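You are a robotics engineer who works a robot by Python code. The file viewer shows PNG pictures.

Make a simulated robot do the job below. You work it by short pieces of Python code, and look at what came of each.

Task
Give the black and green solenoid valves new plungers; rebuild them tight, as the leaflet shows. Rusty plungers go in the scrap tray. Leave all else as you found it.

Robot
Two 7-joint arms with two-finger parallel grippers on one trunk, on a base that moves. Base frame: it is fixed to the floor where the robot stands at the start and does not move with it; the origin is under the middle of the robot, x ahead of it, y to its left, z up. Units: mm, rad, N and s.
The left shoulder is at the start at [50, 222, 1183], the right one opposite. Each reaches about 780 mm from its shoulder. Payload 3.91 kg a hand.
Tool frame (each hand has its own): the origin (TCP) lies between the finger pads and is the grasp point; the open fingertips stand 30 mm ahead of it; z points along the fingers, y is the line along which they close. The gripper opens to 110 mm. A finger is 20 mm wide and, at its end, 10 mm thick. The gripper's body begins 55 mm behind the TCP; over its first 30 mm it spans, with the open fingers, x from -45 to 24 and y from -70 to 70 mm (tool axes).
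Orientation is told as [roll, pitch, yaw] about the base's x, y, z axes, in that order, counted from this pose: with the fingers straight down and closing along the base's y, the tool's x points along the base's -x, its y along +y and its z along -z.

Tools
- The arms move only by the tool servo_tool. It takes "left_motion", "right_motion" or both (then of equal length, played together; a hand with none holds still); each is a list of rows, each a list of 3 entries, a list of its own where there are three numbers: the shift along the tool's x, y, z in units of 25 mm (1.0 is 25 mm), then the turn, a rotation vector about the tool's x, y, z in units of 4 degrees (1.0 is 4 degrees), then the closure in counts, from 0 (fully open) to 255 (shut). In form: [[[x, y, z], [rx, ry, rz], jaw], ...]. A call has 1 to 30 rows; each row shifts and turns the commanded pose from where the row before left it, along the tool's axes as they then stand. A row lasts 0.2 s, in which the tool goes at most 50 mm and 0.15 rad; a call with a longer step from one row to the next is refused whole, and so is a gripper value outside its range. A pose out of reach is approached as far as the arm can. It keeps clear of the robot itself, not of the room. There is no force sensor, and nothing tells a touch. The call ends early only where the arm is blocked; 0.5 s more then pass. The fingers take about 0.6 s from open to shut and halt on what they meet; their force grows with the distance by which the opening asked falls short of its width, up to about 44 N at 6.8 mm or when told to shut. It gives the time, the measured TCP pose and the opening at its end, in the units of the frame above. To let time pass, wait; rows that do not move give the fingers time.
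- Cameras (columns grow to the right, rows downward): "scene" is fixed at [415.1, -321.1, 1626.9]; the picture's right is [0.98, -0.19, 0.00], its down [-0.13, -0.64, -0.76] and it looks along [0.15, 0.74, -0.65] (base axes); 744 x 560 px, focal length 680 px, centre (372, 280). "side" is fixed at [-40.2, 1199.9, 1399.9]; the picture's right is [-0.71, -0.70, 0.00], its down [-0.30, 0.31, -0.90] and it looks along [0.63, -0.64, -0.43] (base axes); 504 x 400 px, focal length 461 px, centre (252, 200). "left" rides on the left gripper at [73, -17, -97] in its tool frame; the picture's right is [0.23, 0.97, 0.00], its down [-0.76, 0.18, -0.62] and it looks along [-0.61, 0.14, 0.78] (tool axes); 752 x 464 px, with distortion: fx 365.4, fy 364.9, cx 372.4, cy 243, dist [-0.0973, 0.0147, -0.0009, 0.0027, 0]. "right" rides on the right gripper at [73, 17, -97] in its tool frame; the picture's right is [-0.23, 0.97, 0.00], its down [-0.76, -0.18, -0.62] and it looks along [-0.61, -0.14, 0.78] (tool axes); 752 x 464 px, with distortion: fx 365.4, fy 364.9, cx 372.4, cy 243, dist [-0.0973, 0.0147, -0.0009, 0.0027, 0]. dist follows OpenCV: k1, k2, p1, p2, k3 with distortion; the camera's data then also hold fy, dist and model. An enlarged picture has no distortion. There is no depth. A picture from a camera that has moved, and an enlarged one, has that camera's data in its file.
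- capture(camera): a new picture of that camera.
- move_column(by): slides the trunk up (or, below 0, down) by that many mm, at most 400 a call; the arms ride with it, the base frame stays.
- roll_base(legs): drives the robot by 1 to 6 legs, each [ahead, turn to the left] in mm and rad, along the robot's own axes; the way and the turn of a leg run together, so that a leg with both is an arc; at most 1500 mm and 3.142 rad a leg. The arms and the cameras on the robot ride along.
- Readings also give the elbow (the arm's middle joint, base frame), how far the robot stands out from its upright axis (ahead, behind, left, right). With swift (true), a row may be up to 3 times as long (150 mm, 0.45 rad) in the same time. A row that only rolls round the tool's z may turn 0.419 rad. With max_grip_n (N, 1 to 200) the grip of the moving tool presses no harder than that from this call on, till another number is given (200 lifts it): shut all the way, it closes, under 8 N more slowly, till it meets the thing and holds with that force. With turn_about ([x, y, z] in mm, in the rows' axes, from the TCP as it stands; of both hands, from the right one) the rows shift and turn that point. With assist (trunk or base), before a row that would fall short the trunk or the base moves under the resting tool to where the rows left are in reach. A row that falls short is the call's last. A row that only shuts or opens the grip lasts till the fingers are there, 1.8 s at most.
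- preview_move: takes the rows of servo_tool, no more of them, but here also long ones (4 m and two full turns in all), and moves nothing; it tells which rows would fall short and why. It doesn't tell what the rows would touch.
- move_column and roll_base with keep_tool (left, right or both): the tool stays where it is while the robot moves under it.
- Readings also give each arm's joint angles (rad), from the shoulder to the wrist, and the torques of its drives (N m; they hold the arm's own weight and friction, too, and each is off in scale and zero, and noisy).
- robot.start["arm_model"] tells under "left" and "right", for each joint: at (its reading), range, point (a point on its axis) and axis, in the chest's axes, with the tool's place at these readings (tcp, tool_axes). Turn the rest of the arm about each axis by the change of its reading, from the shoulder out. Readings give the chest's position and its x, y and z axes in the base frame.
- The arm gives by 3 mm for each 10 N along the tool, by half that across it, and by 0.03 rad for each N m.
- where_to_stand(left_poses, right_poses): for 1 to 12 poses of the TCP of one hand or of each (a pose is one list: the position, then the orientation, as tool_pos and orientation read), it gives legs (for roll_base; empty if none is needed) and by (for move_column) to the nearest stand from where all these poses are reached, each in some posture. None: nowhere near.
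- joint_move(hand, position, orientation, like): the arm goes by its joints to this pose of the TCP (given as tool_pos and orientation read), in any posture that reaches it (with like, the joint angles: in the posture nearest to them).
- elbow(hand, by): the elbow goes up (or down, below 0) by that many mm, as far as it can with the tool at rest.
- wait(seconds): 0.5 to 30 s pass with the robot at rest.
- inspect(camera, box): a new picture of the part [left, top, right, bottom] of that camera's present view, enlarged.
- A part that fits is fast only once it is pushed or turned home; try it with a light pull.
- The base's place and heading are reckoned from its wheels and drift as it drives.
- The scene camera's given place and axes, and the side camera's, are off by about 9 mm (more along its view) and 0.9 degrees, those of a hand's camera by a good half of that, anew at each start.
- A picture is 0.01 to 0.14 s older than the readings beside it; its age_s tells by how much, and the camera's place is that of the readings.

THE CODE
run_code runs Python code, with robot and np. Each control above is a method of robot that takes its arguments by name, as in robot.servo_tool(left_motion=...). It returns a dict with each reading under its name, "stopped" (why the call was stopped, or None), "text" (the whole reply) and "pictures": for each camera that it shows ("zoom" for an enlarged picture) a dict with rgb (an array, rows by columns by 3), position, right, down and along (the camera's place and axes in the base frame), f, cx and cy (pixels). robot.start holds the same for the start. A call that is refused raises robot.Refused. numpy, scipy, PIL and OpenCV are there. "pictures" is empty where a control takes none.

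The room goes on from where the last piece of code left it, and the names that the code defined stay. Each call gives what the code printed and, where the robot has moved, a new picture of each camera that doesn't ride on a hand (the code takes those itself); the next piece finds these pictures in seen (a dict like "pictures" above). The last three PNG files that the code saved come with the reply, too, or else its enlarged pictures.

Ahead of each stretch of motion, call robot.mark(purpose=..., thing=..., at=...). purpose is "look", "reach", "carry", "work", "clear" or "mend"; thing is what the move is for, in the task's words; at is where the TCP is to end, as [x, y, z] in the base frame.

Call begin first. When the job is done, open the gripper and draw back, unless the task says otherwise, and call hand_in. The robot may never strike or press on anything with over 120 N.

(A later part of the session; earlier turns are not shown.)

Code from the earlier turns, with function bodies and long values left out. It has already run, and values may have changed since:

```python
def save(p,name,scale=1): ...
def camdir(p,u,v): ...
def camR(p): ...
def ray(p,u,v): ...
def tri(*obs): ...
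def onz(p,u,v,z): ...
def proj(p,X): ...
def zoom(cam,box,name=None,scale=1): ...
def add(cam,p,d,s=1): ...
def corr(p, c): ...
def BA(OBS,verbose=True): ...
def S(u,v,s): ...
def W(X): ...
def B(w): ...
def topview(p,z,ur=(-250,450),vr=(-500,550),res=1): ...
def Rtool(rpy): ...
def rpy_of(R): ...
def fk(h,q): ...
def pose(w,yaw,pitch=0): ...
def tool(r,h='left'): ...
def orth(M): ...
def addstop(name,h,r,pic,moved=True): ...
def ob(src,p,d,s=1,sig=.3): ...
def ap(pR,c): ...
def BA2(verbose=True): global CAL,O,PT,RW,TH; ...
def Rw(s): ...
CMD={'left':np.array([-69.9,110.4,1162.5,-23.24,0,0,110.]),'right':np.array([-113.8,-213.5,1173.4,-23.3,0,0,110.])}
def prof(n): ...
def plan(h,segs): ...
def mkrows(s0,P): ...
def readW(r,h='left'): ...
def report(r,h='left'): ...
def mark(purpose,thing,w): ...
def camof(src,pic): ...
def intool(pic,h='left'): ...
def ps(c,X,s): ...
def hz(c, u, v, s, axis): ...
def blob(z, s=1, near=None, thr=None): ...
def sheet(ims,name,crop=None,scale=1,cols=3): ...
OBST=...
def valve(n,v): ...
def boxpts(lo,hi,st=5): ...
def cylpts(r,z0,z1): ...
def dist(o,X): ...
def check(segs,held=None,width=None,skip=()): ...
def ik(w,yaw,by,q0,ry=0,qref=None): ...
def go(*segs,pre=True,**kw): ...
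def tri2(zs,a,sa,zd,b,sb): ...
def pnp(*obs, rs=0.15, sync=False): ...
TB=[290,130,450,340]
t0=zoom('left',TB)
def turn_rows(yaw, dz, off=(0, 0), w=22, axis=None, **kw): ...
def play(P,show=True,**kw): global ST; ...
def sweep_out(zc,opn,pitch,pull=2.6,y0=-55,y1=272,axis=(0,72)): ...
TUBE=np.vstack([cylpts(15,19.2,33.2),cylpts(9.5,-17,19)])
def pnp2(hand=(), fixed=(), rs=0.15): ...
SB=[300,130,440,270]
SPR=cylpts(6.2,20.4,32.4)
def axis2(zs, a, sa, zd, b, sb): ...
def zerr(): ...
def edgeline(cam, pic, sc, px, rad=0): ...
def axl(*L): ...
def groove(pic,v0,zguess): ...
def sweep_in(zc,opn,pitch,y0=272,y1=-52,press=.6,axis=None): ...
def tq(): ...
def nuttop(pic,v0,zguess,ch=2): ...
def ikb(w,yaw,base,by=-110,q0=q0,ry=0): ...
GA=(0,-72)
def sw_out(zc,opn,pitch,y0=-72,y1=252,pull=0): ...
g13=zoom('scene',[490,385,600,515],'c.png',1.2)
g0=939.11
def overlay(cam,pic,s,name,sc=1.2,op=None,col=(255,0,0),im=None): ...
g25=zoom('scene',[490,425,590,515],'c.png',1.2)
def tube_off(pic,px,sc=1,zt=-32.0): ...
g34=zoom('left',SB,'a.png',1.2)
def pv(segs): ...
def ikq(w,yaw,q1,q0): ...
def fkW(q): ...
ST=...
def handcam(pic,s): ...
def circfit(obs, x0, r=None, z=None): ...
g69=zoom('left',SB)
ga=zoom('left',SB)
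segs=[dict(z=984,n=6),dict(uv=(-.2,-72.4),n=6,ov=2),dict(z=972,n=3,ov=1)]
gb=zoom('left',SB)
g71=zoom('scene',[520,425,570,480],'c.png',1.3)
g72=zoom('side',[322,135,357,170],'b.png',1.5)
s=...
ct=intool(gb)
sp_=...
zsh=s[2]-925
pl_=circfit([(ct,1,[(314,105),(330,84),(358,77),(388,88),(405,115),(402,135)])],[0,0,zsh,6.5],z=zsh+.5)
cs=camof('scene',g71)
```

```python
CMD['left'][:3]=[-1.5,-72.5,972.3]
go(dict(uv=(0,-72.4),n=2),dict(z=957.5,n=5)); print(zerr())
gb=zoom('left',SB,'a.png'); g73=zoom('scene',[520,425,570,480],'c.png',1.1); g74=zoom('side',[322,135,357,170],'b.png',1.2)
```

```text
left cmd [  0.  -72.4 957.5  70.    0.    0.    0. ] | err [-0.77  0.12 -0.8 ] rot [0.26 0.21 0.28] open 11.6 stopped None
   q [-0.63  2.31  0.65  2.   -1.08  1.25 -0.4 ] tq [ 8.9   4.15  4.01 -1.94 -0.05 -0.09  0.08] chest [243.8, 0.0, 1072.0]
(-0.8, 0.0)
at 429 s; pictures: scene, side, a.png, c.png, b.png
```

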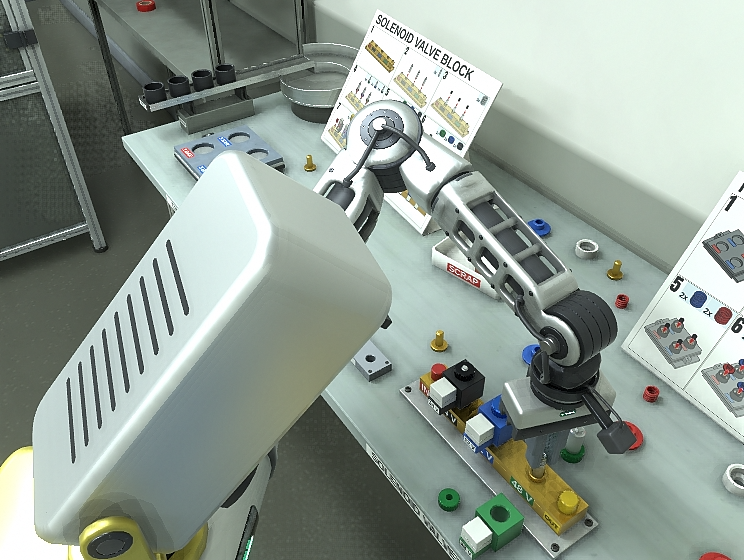

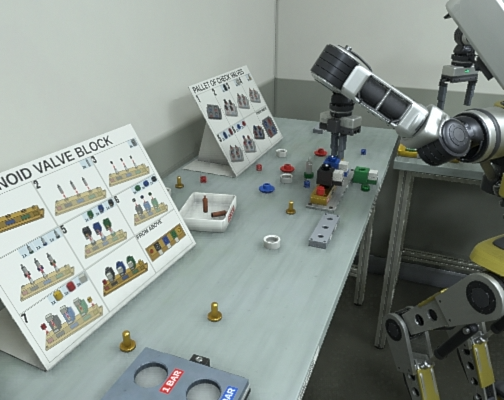

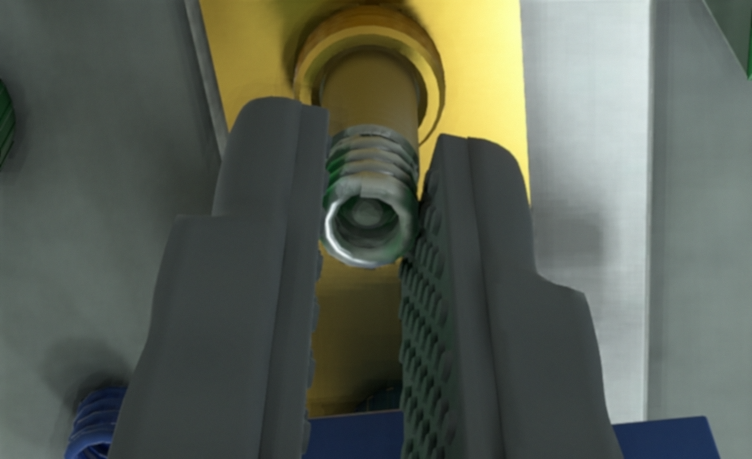

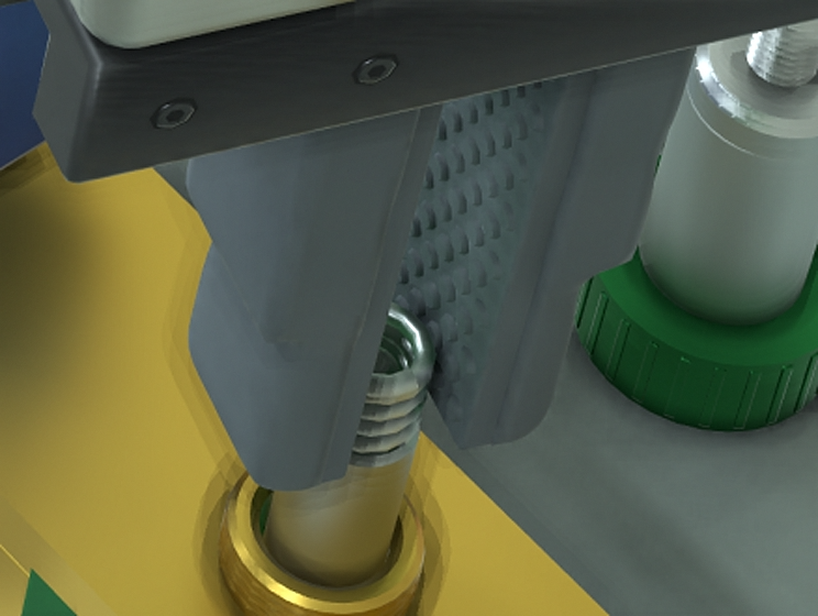

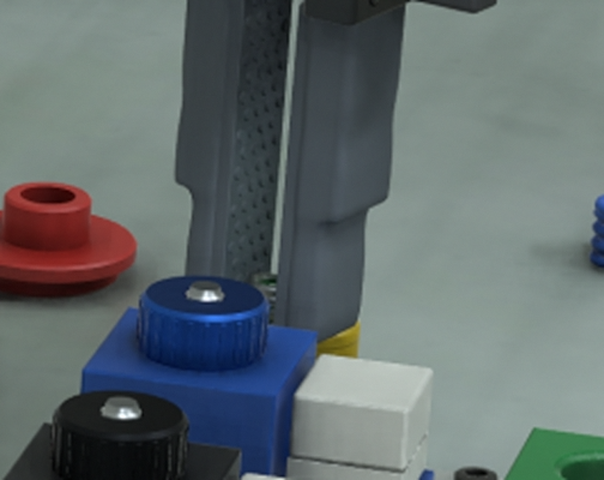

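```python
mark('clear','spring of the green solenoid valve',(0,-72,985))
go(dict(op=30,n=1),show=False); ga=zoom('left',SB)
TP=(80.6,-60.6); OBST['gpl']=('c',GA,6.5,937)
segs=[dict(z=988,n=4),dict(uv=TP,yaw=180,op=48,ov=1),dict(z=966,n=5,ov=5)]
check(segs)
mark('reach','tube of the green solenoid valve',(*TP,894.2))
go(*segs); print(zerr())
g75=zoom('scene',[520,395,620,490],'c.png',1.4); g76=zoom('side',[290,130,360,195],'b.png',1.4); g77=zoom('left',[260,90,480,300],'a.png',1.2)
```

```text
rows 20 max step 12.4 7.9 near: {('fing', 'gpl'): 8.5}
left cmd [ 80.6 -60.6 966.  180.    0.    0.   48. ] | err [-0.29 -0.3  -1.7 ] rot [0.17 0.06 0.12] open 46.7 stopped None
   q [-0.62  2.36  0.49  1.72 -0.97  1.24  1.21] tq [10.47  5.33  4.49 -3.46 -0.06  0.06 -0.02] chest [243.9, -0.1, 1072.1]
(-1.7, -0.44)
at 434 s; pictures: scene, side, c.png, b.png, a.png
```

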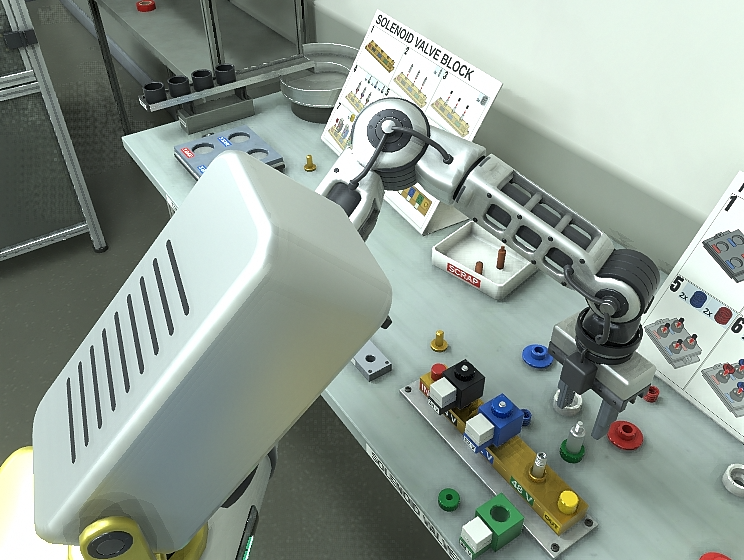

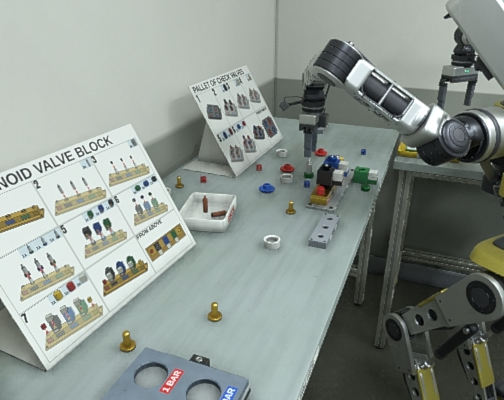

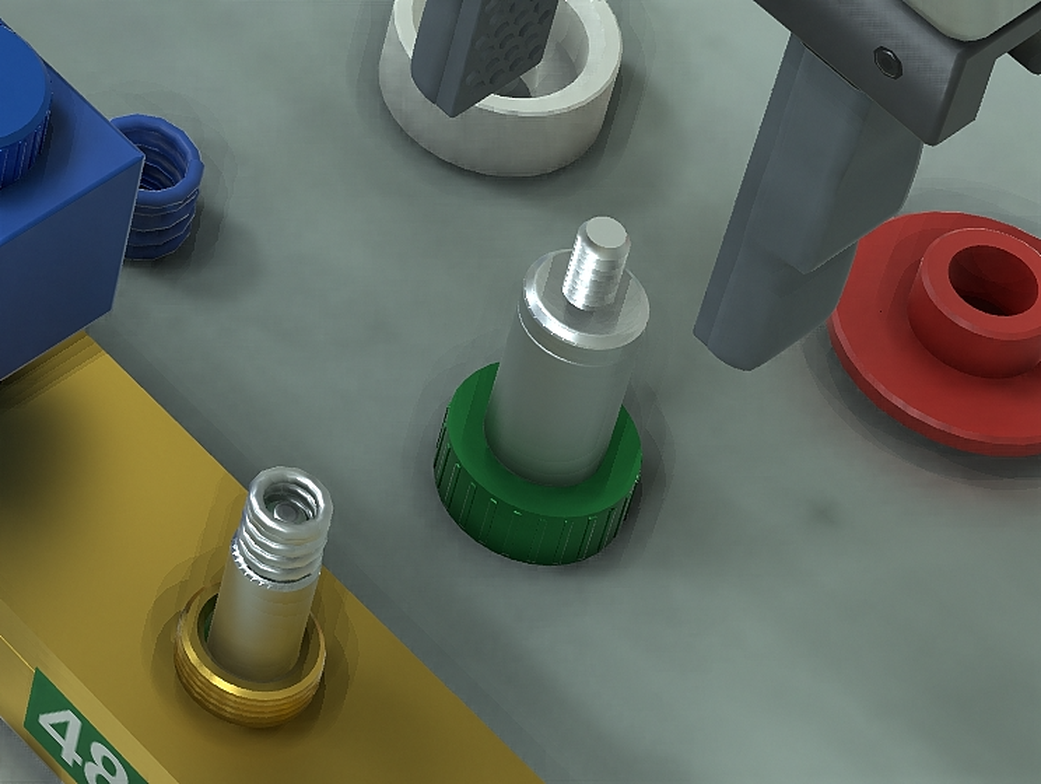

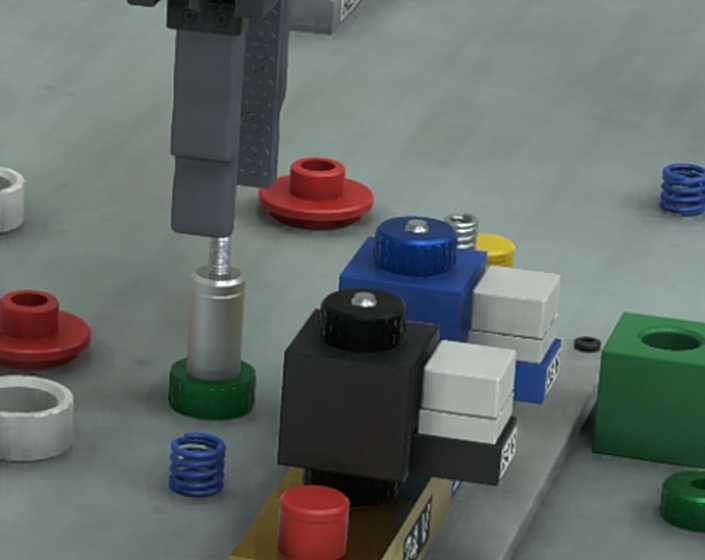

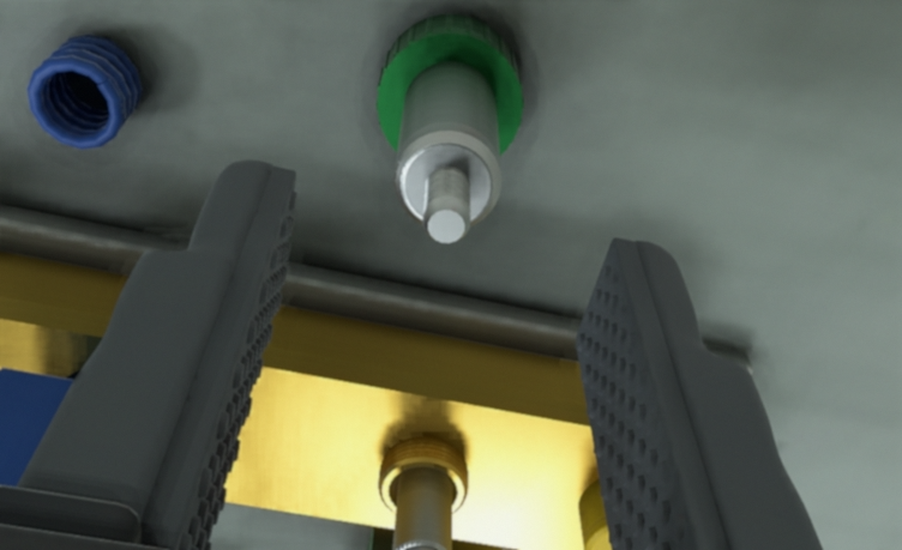

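```python
T=onz(camof('scene',g75),*S(606,232,1.4),926.2); print(T); SPT=tri2(g75,(290,499),1.4,g76,(461,217),1.4)
s=pnp2(hand=[(g77,1.2,{(T[0],T[1],926.2):(446,226),(0,-72,902):(423,483)})],fixed=[('scene',g75,1.4,{(-1,-1):(451,117),(1,-1):(542,62),(-1,1):(694,334)}),('side',g76,1.4,{(-1,1):(271,187)})])
assert np.abs(s[:3]-CMD['left'][:3]).max()<3
CMD['left'][:3]=s[:3]
go(dict(uv=T[:2],n=2),dict(z=894.3,op=42,n=6,ov=2)); print(zerr())
g78=zoom('left',TB); sheet([t0,g78],'a.png',cols=2)
```

```text
[ 80.64 -60.36 926.2 ]
tri [ -0.24 -72.75 937.41] [0.04 0.04]
true [ 79.79 -60.68 966.19 180.09  -0.2   -0.22] off [-0.81 -0.08  0.19  0.09 -0.2  -0.22] res [0.18 0.36 0.2  0.09 0.29 0.79]
left cmd [ 80.64 -60.36 894.3  180.     0.     0.    42.  ] | err [ 0.9 -0.2 -1.2] rot [0.29 0.06 0.07] open 43.5 stopped None
   q [-0.76  2.37  0.44  1.75 -1.04  1.05  1.24] tq [10.7   4.5   4.52 -2.83 -0.02  0.04  0.  ] chest [243.9, 0.0, 1072.1]
(-1.2, -0.18)
at 436 s; pictures: scene, side, a.png
```

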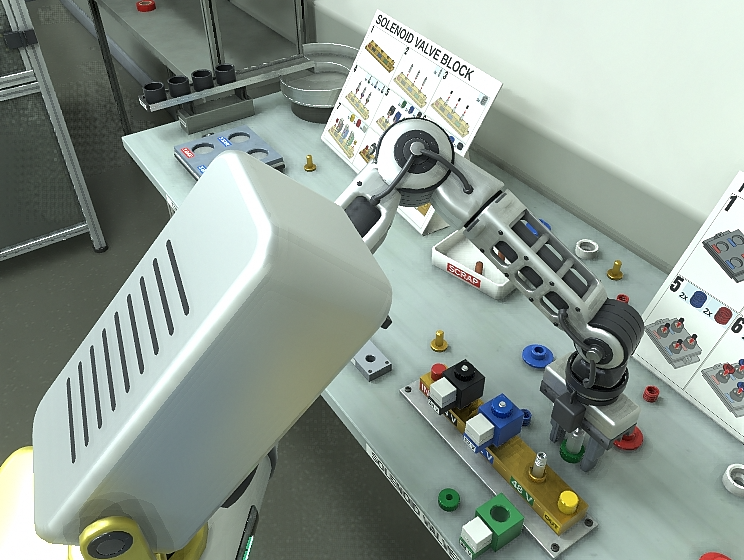

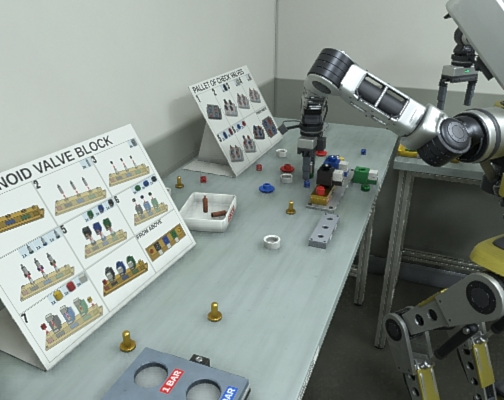

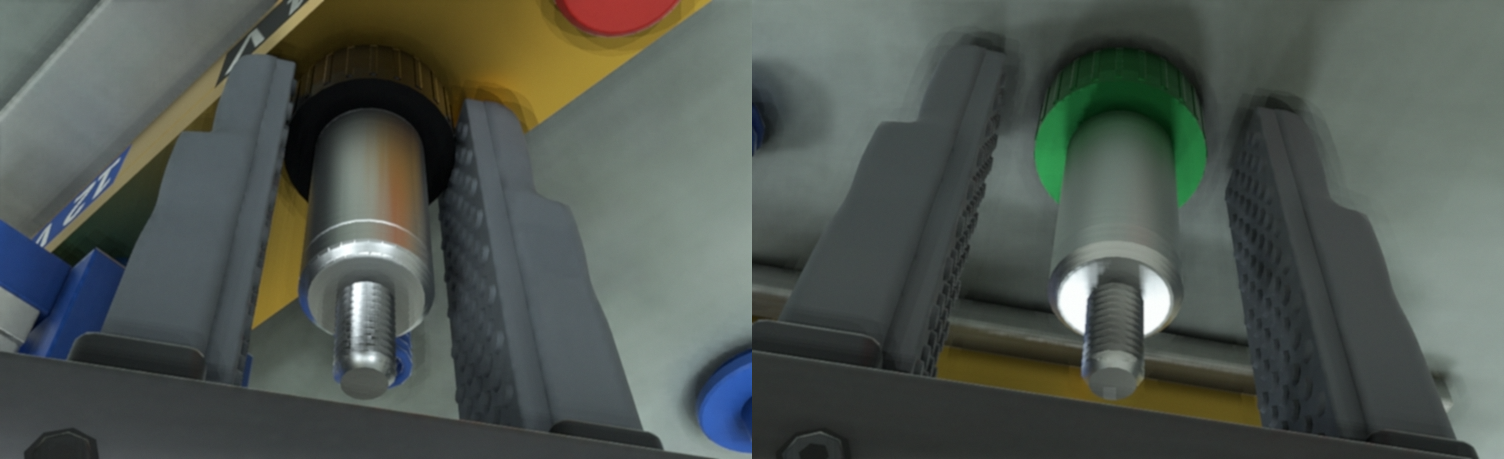

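```python
go(dict(op=0,n=1),max_grip_n=200,show=False); ga=zoom('left',TB); print(ST['left_opening'])
for k in ('ptube','pcollar'): OBST.pop(k)
segs=[dict(z=992,n=7),dict(uv=(-.1,-72.3),yaw=252,ov=3),dict(z=977,n=3,ov=2)]
check(segs,held=TUBE,width=29); print(plan('left',segs)[:,:4].round(0).tolist())
mark('carry','tube of the green solenoid valve',(0,-72,931.3))
go(*segs); print(zerr())
gb=zoom('left',[290,100,450,340]); sheet([ga,gb],'a.png',cols=2); g79=zoom('scene',[515,420,575,490],'c.png',1.4); g80=zoom('side',[320,130,360,170],'b.png',1.6)
```

```text
28.6
rows 17 max step 24.4 8.0 near: {('held', 'gpl'): 10.6}
[[81.0, -60.0, 897.0, 180.0], [81.0, -60.0, 909.0, 180.0], [81.0, -60.0, 931.0, 180.0], [81.0, -60.0, 955.0, 180.0], [80.0, -60.0, 978.0, 181.0], [75.0, -61.0, 990.0, 185.0], [67.0, -62.0, 992.0, 192.0], [58.0, -64.0, 992.0, 200.0], [49.0, -65.0, 992.0, 208.0], [40.0, -66.0, 992.0, 216.0], [31.0, -68.0, 992.0, 224.0], [22.0, -69.0, 992.0, 232.0], [13.0, -70.0, 992.0, 240.0], [5.0, -72.0, 992.0, 247.0], [1.0, -72.0, 989.0, 251.0], [-0.0, -72.0, 980.0, 252.0], [-0.0, -72.0, 977.0, 252.0]]
left cmd [ -0.1 -72.3 977.  252.    0.    0.    0. ] | err [ 1.2   0.31 -0.6 ] rot [0.18 0.   0.26] open 28.6 stopped None
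   q [-0.48  2.43  0.48  1.98 -0.92  1.16  2.67] tq [ 9.21  4.3   4.2  -3.22 -0.13  0.02  0.02] chest [243.9, 0.0, 1072.5]
(-0.6, -0.47)
at 441 s; pictures: scene, side, a.png, c.png, b.png
```

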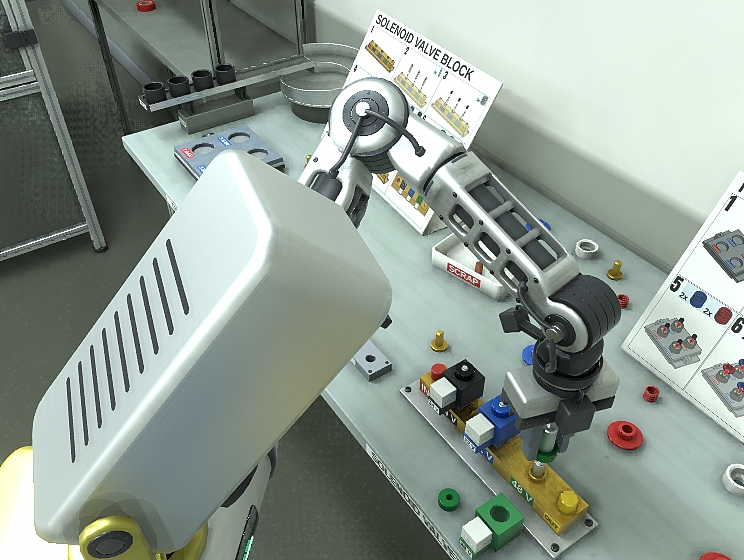

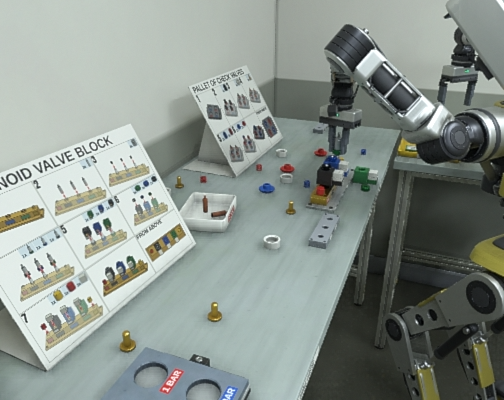

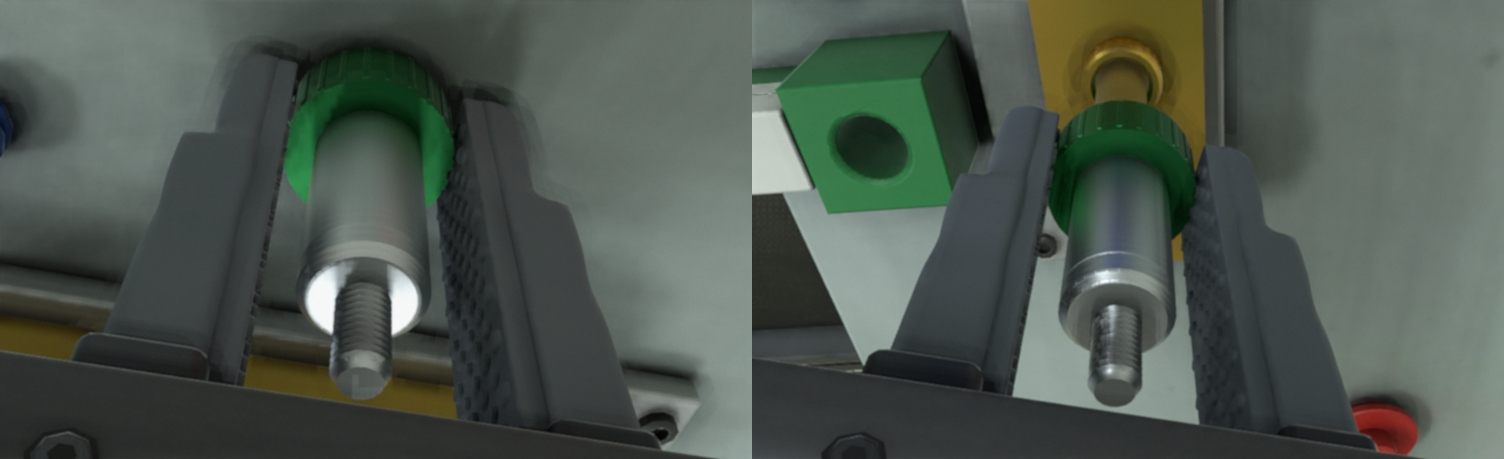

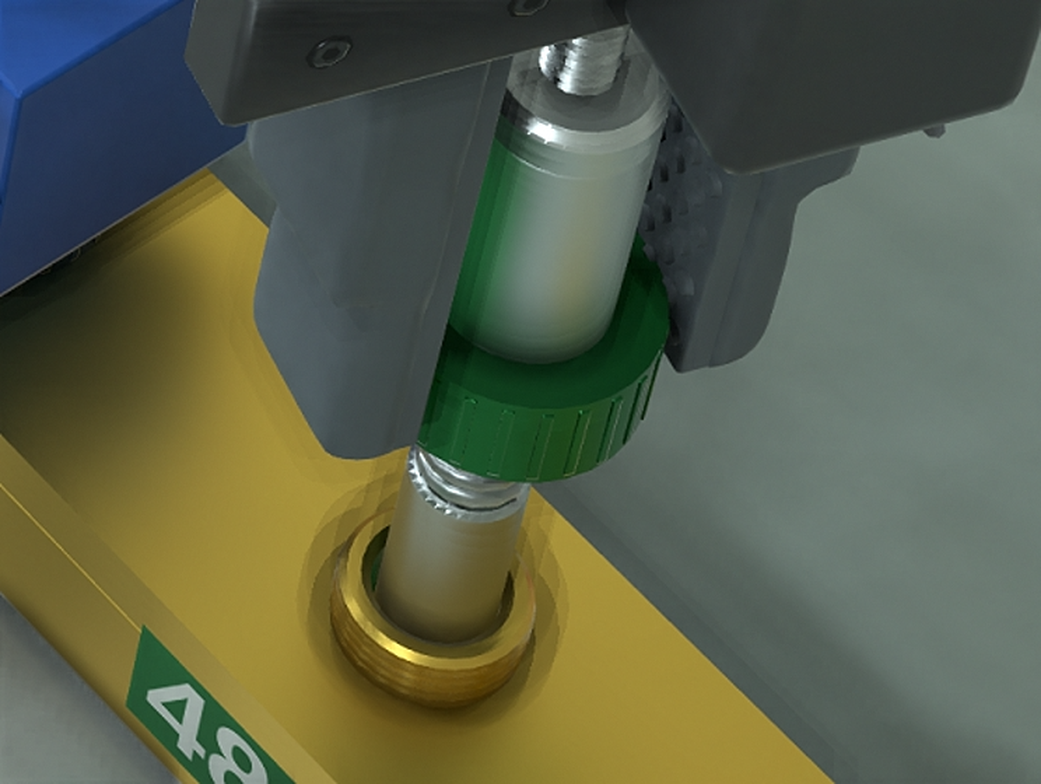

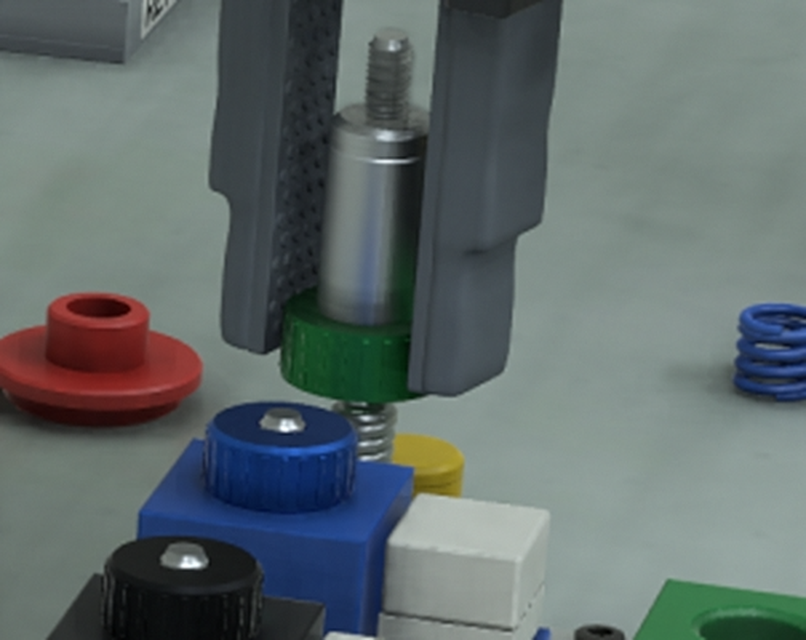

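```python
s=pnp2(hand=[(gb,1,{(0,-72,902):(371,80)})],fixed=[('scene',g79,1.4,{(-1,1):(678,372),(-1,-1):(412,448)}),('side',g80,1.6,{(1,1):(263,352),(1,-1):(409,391)})])
cs=camof('scene',g79); cd=camof('side',g80)
circfit([(cs,1.4,[(420,445),(470,472),(530,483),(590,470),(635,430)]),(cd,1.6,[(281,370),(310,394),(360,402),(405,397)])],[0,-72,944,14.8],r=14.6)
circfit([(cs,1.4,[(450,322),(490,352),(540,362),(585,350),(613,315)]),(cd,1.6,[(318,305),(340,320),(370,324),(405,318)])],[0,-72,958,9.4],r=9.4)
print(hz(cd,391,36,1.6,(0,-72)), groove(g80,-72,988.3))
print('tube axis',axl(edgeline('scene',g79,1.4,(613,315),9.35),edgeline('side',g80,1.6,(318,300),-9.35)))
```

```text
true [  0.47 -72.32 977.   252.27   0.05  -0.03] off [ 0.57 -0.02 -0.    0.27  0.05 -0.03] res [0.68 0.57 0.41 0.49 1.06]
[  1.11 -73.05 942.61  14.6 ] res [ 0.25  0.19  0.12 -0.08 -0.19 -0.28  0.37  0.33 -0.96]
[  0.77 -72.7  955.99   9.4 ] res [-0.    0.06 -0.03 -0.05  0.05 -0.6   0.17  0.29 -0.68]
(np.float64(1007.6967362517792), np.float64(0.17104225000116197)) 987.16
tube axis [  0.34 -73.09]
at 441 s; pictures: none, as the robot has not moved
```

```python
CMD['left'][:2]=[.55,-72.6]
go(dict(uv=(0,-72.3),n=1),dict(z=953,n=6)); print(zerr())
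g81=zoom('left',[290,100,450,340],'a.png'); g82=zoom('scene',[515,425,575,495],'c.png',1.4); g83=zoom('side',[320,135,360,175],'b.png',1.6); print(groove(g83,-72,963.2)-g0)
```

```text
left cmd [  0.  -72.3 953.  252.    0.    0.    0. ] | err [-0.35  0.49 -1.5 ] rot [0.13 0.02 0.2 ] open 28.6 stopped None
   q [-0.53  2.44  0.46  2.   -0.96  1.09  2.69] tq [ 9.03  4.36  4.08 -2.98 -0.1   0.01  0.05] chest [244.0, 0.0, 1072.5]
(-1.5, -0.71)
23.860000000000014
at 442 s; pictures: scene, side, a.png, c.png, b.png
```

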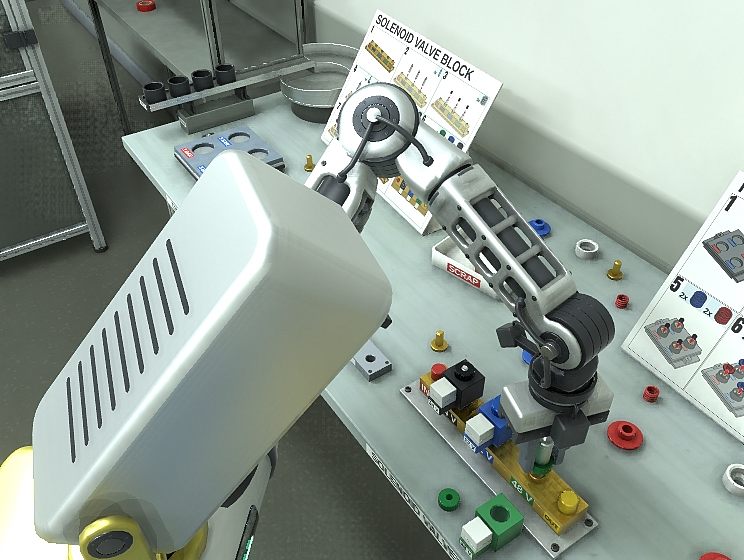

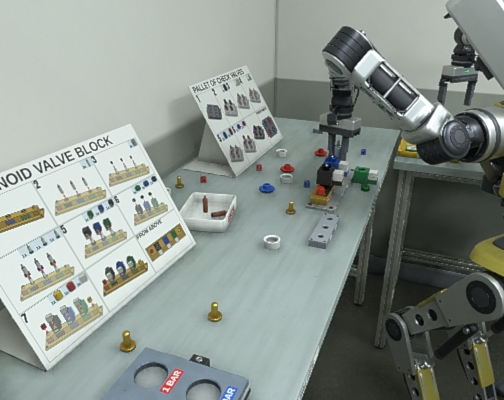

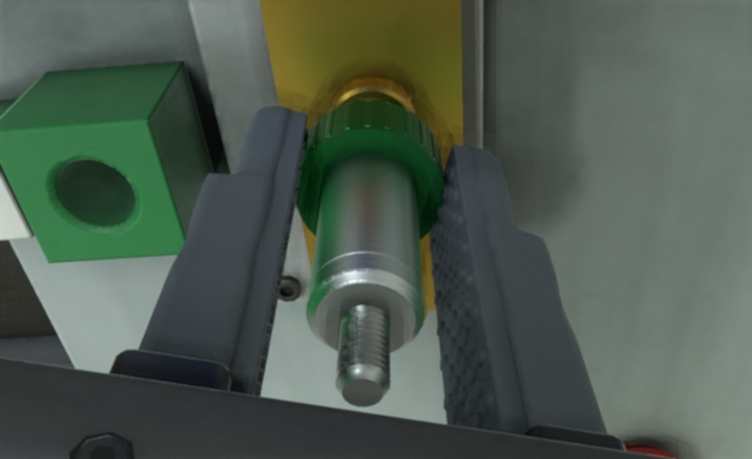

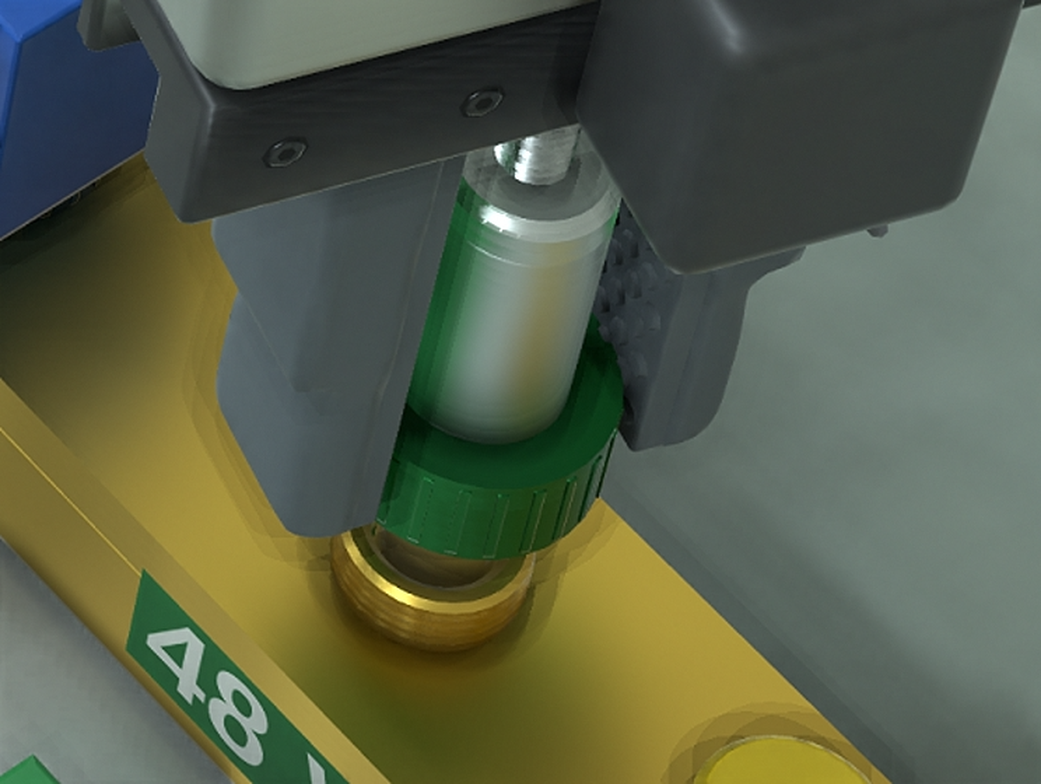

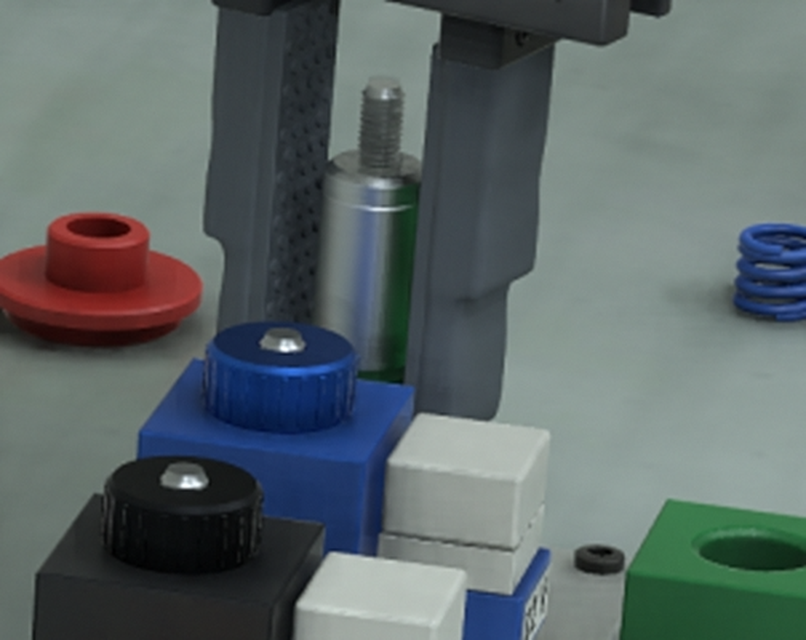

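```python
cs=camof('scene',g82); cd=camof('side',g83)
a1=circfit([(cs,1.4,[(412,403),(445,432),(495,443),(540,432),(570,402)])],[0,-72,932,9.4],r=9.4,z=908.5+23.86)
b1=circfit([(cs,1.4,[(345,545),(365,585),(410,611),(450,616),(495,604),(527,572)])],[0,-72,902,10],z=901.3)
print('axis',axl(edgeline('scene',g82,1.4,(571,400),9.35),edgeline('side',g83,1.6,(313,290),-9.35)), hz(cd,383,85,1.6,(0,-72)))
go(dict(dv=.2,z=939,n=4)); print(zerr(),groove(zoom('side',[320,135,360,175]),-72,949.2)-g0)
g84=zoom('scene',[515,425,575,495],'c.png',1.4)
```

```text
[  0.01 -72.7  932.36   9.4 ] res [-0.11  0.22 -0.05 -0.16  0.12]
[ -0.4  -72.41 901.3   10.12] res [-0.26  0.34  0.12 -0.17 -0.23  0.2 ]
axis [  0.19 -72.81] (np.float64(983.4422129062342), np.float64(-0.2739552268252967))
left cmd [  0.  -72.1 939.  252.    0.    0.    0. ] | err [ 1.06 -2.27 -1.5 ] rot [0.13 0.02 0.2 ] open 28.6 stopped None
   q [-0.59  2.39  0.51  2.01 -1.03  1.1   2.74] tq [10.14  3.93  4.09 -2.51 -0.05  0.    0.01] chest [244.0, 0.0, 1072.5]
(-1.5, -0.85) 10.029999999999973
at 444 s; pictures: scene, side, c.png
```

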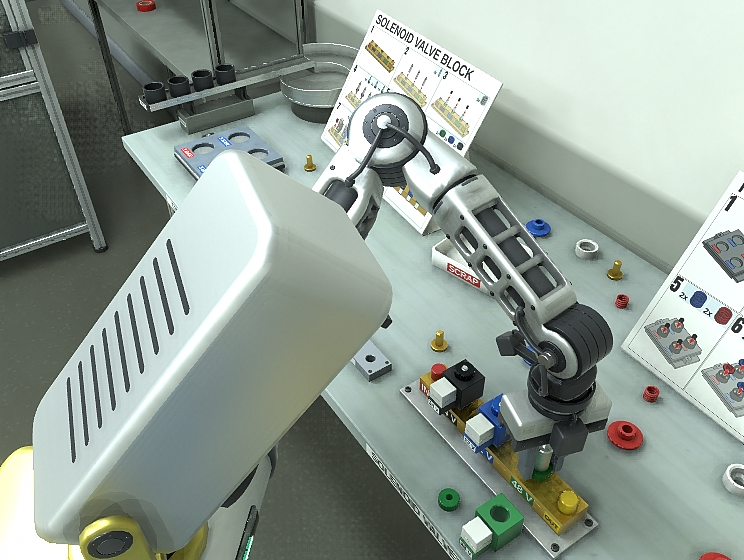

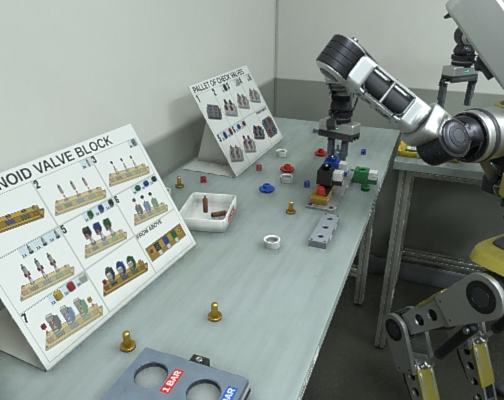

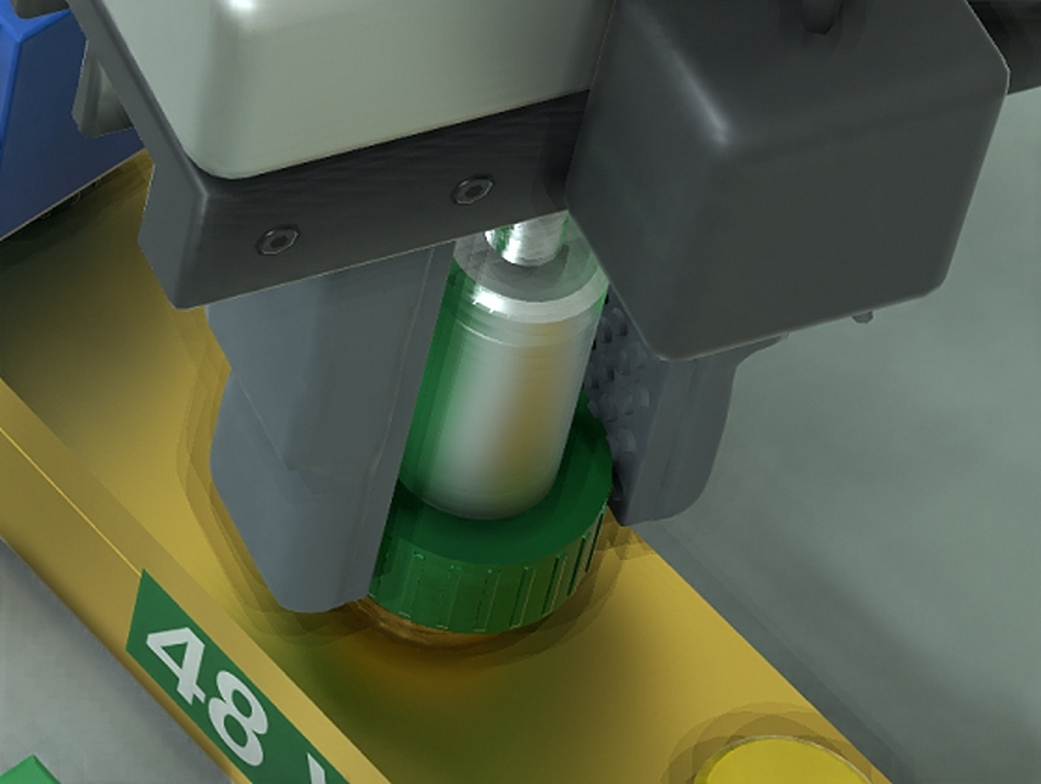

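```python
cs=camof('scene',g84)
a1=circfit([(cs,1.4,[(400,481),(432,508),(482,519),(527,508),(556,478)])],[0,-72,932,9.4],r=9.4,z=908.5+10.03)
a0=circfit([(camof('scene',g13),1.2,[(372,435),(388,462),(418,472),(443,463),(458,440)])],[0,-72,932,9.4],r=9.4,z=908.5)
a0=circfit([(camof('scene',g25),1.2,[(380,312),(397,348),(440,366),(475,358)])],[0,-72,932,9.4],r=9.4,z=908.5+4.07)
g85=zoom('side',[320,135,360,175],'b.png',1.6); g86=zoom('left',[290,100,450,340],'a.png',1.3)
```

```text
[  0.54 -73.12 918.53   9.4 ] res [-0.04  0.18 -0.08 -0.13  0.14]
[  0.04 -72.91 908.5    9.4 ] res [ 0.25  0.42  0.03 -0.47  0.85]
[ -0.07 -72.31 912.57   9.4 ] res [-0.3   0.22  0.04 -0.24]
at 444 s; pictures: b.png, a.png
```

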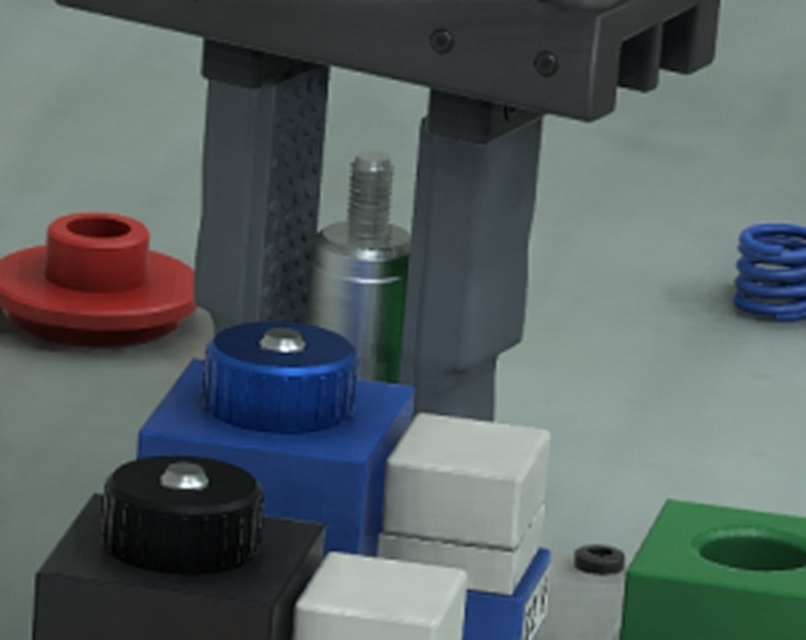

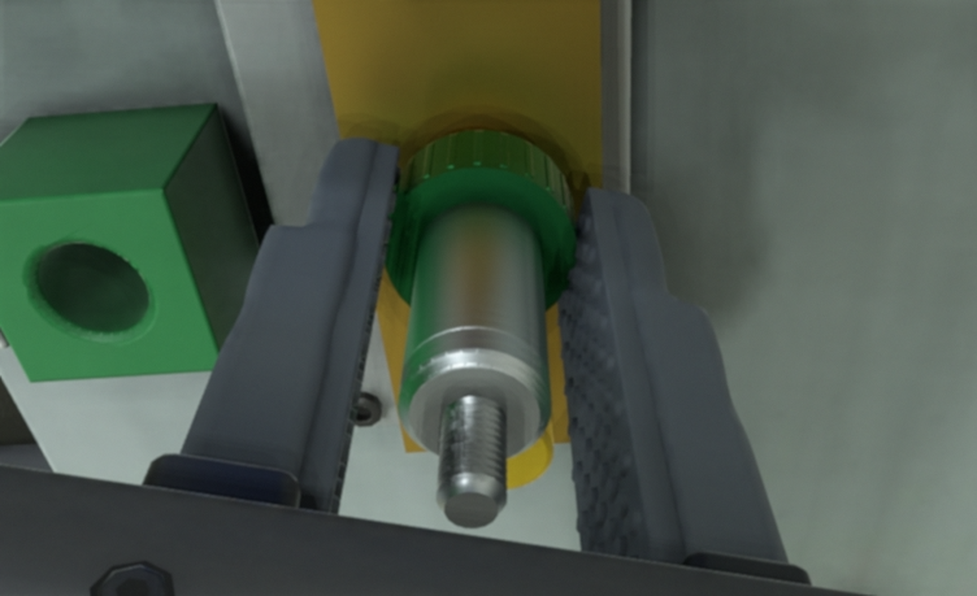

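```python
CMD['left'][:2]=[.55,-72.65]
go(dict(uv=GA,n=1),dict(z=931.9,n=4)); print(zerr(),groove(zoom('side',[320,135,360,175],'b.png',1.2),-72,943.6)-g0)
g87=zoom('scene',[515,425,575,495],'c.png',1.1); g88=zoom('left',TB,'a.png')
```

```text
left cmd [  0.  -72.  931.9 252.    0.    0.    0. ] | err [ 0.48  0.6  -0.9 ] rot [0.02 0.05 0.2 ] open 28.6 stopped None
   q [-0.6   2.39  0.5   2.02 -1.04  1.09  2.75] tq [ 7.46  4.34  3.81 -1.46  0.46  0.36 -0.03] chest [244.0, 0.0, 1072.5]
(-0.9, 0.63) 4.319999999999936
at 445 s; pictures: scene, side, b.png, c.png, a.png
```

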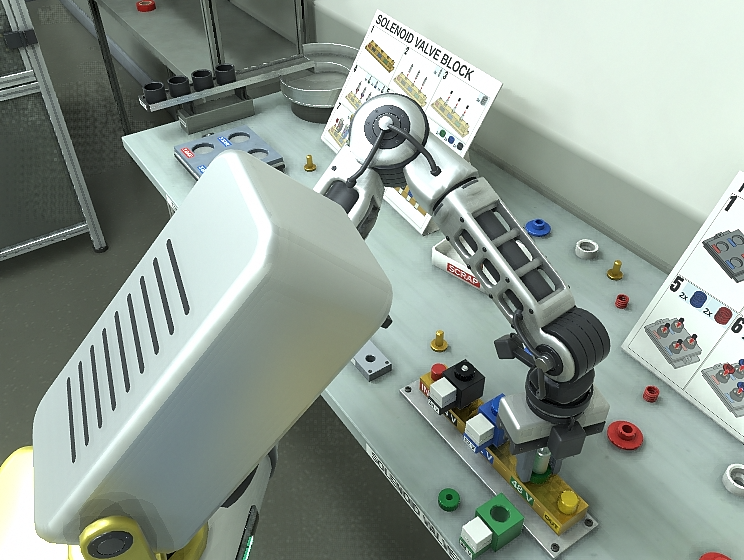

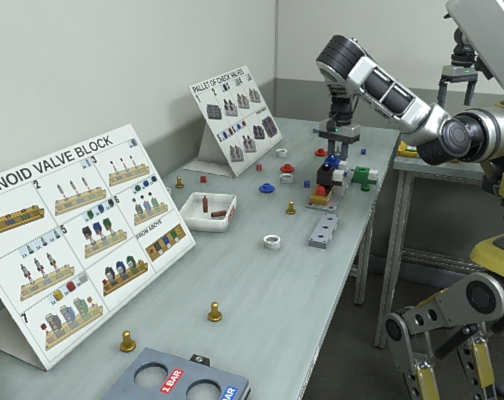

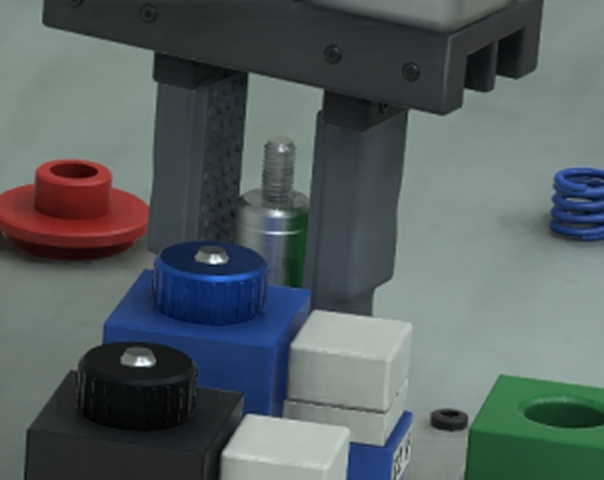

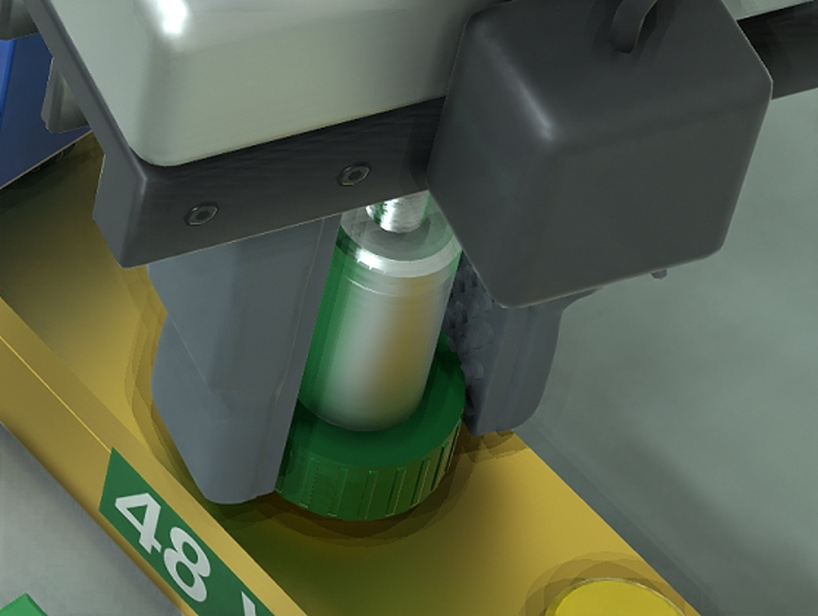

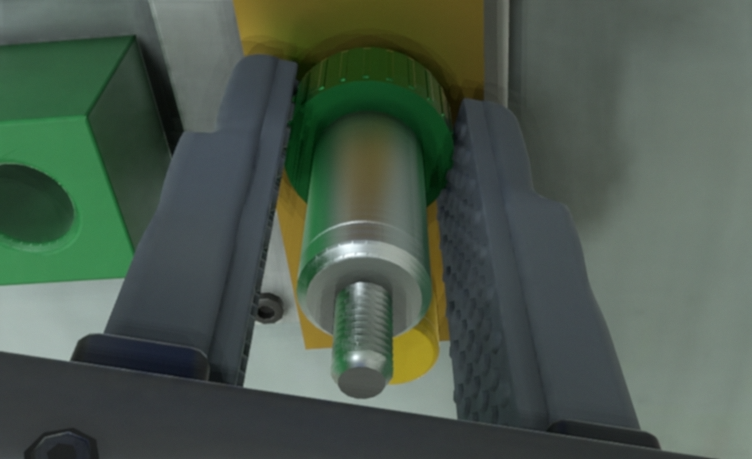

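```python
mark('work','tube of the green solenoid valve',(0,-72,930.6))
go(dict(yaw=-72,dz=-1.35,w=23)); tq(); print(groove(zoom('side',[320,135,360,175],'b.png',1.2),-72,942.2)-g0)
g89=zoom('left',TB); sheet([g88,g89],'a.png',cols=2)
```

```text
left cmd [  0.   -72.   930.55 -72.     0.     0.     0.  ] | err [-0.44  1.75  0.45] rot [-0.16  0.13 -0.05] open 28.6 stopped None
   q [-0.89  2.16  0.92  2.02 -1.27  1.36 -2.78] tq [ 7.4   2.67  3.84 -1.47 -0.17  0.39 -0.03] chest [243.3, 0.3, 1071.1]
yaw -72.0 tq7 -0.03 lag -0.05 open 28.6 z (0.45, 2.35) tq56 [-0.17, 0.39]
2.8700000000000045
at 449 s; pictures: scene, side, b.png, a.png
```

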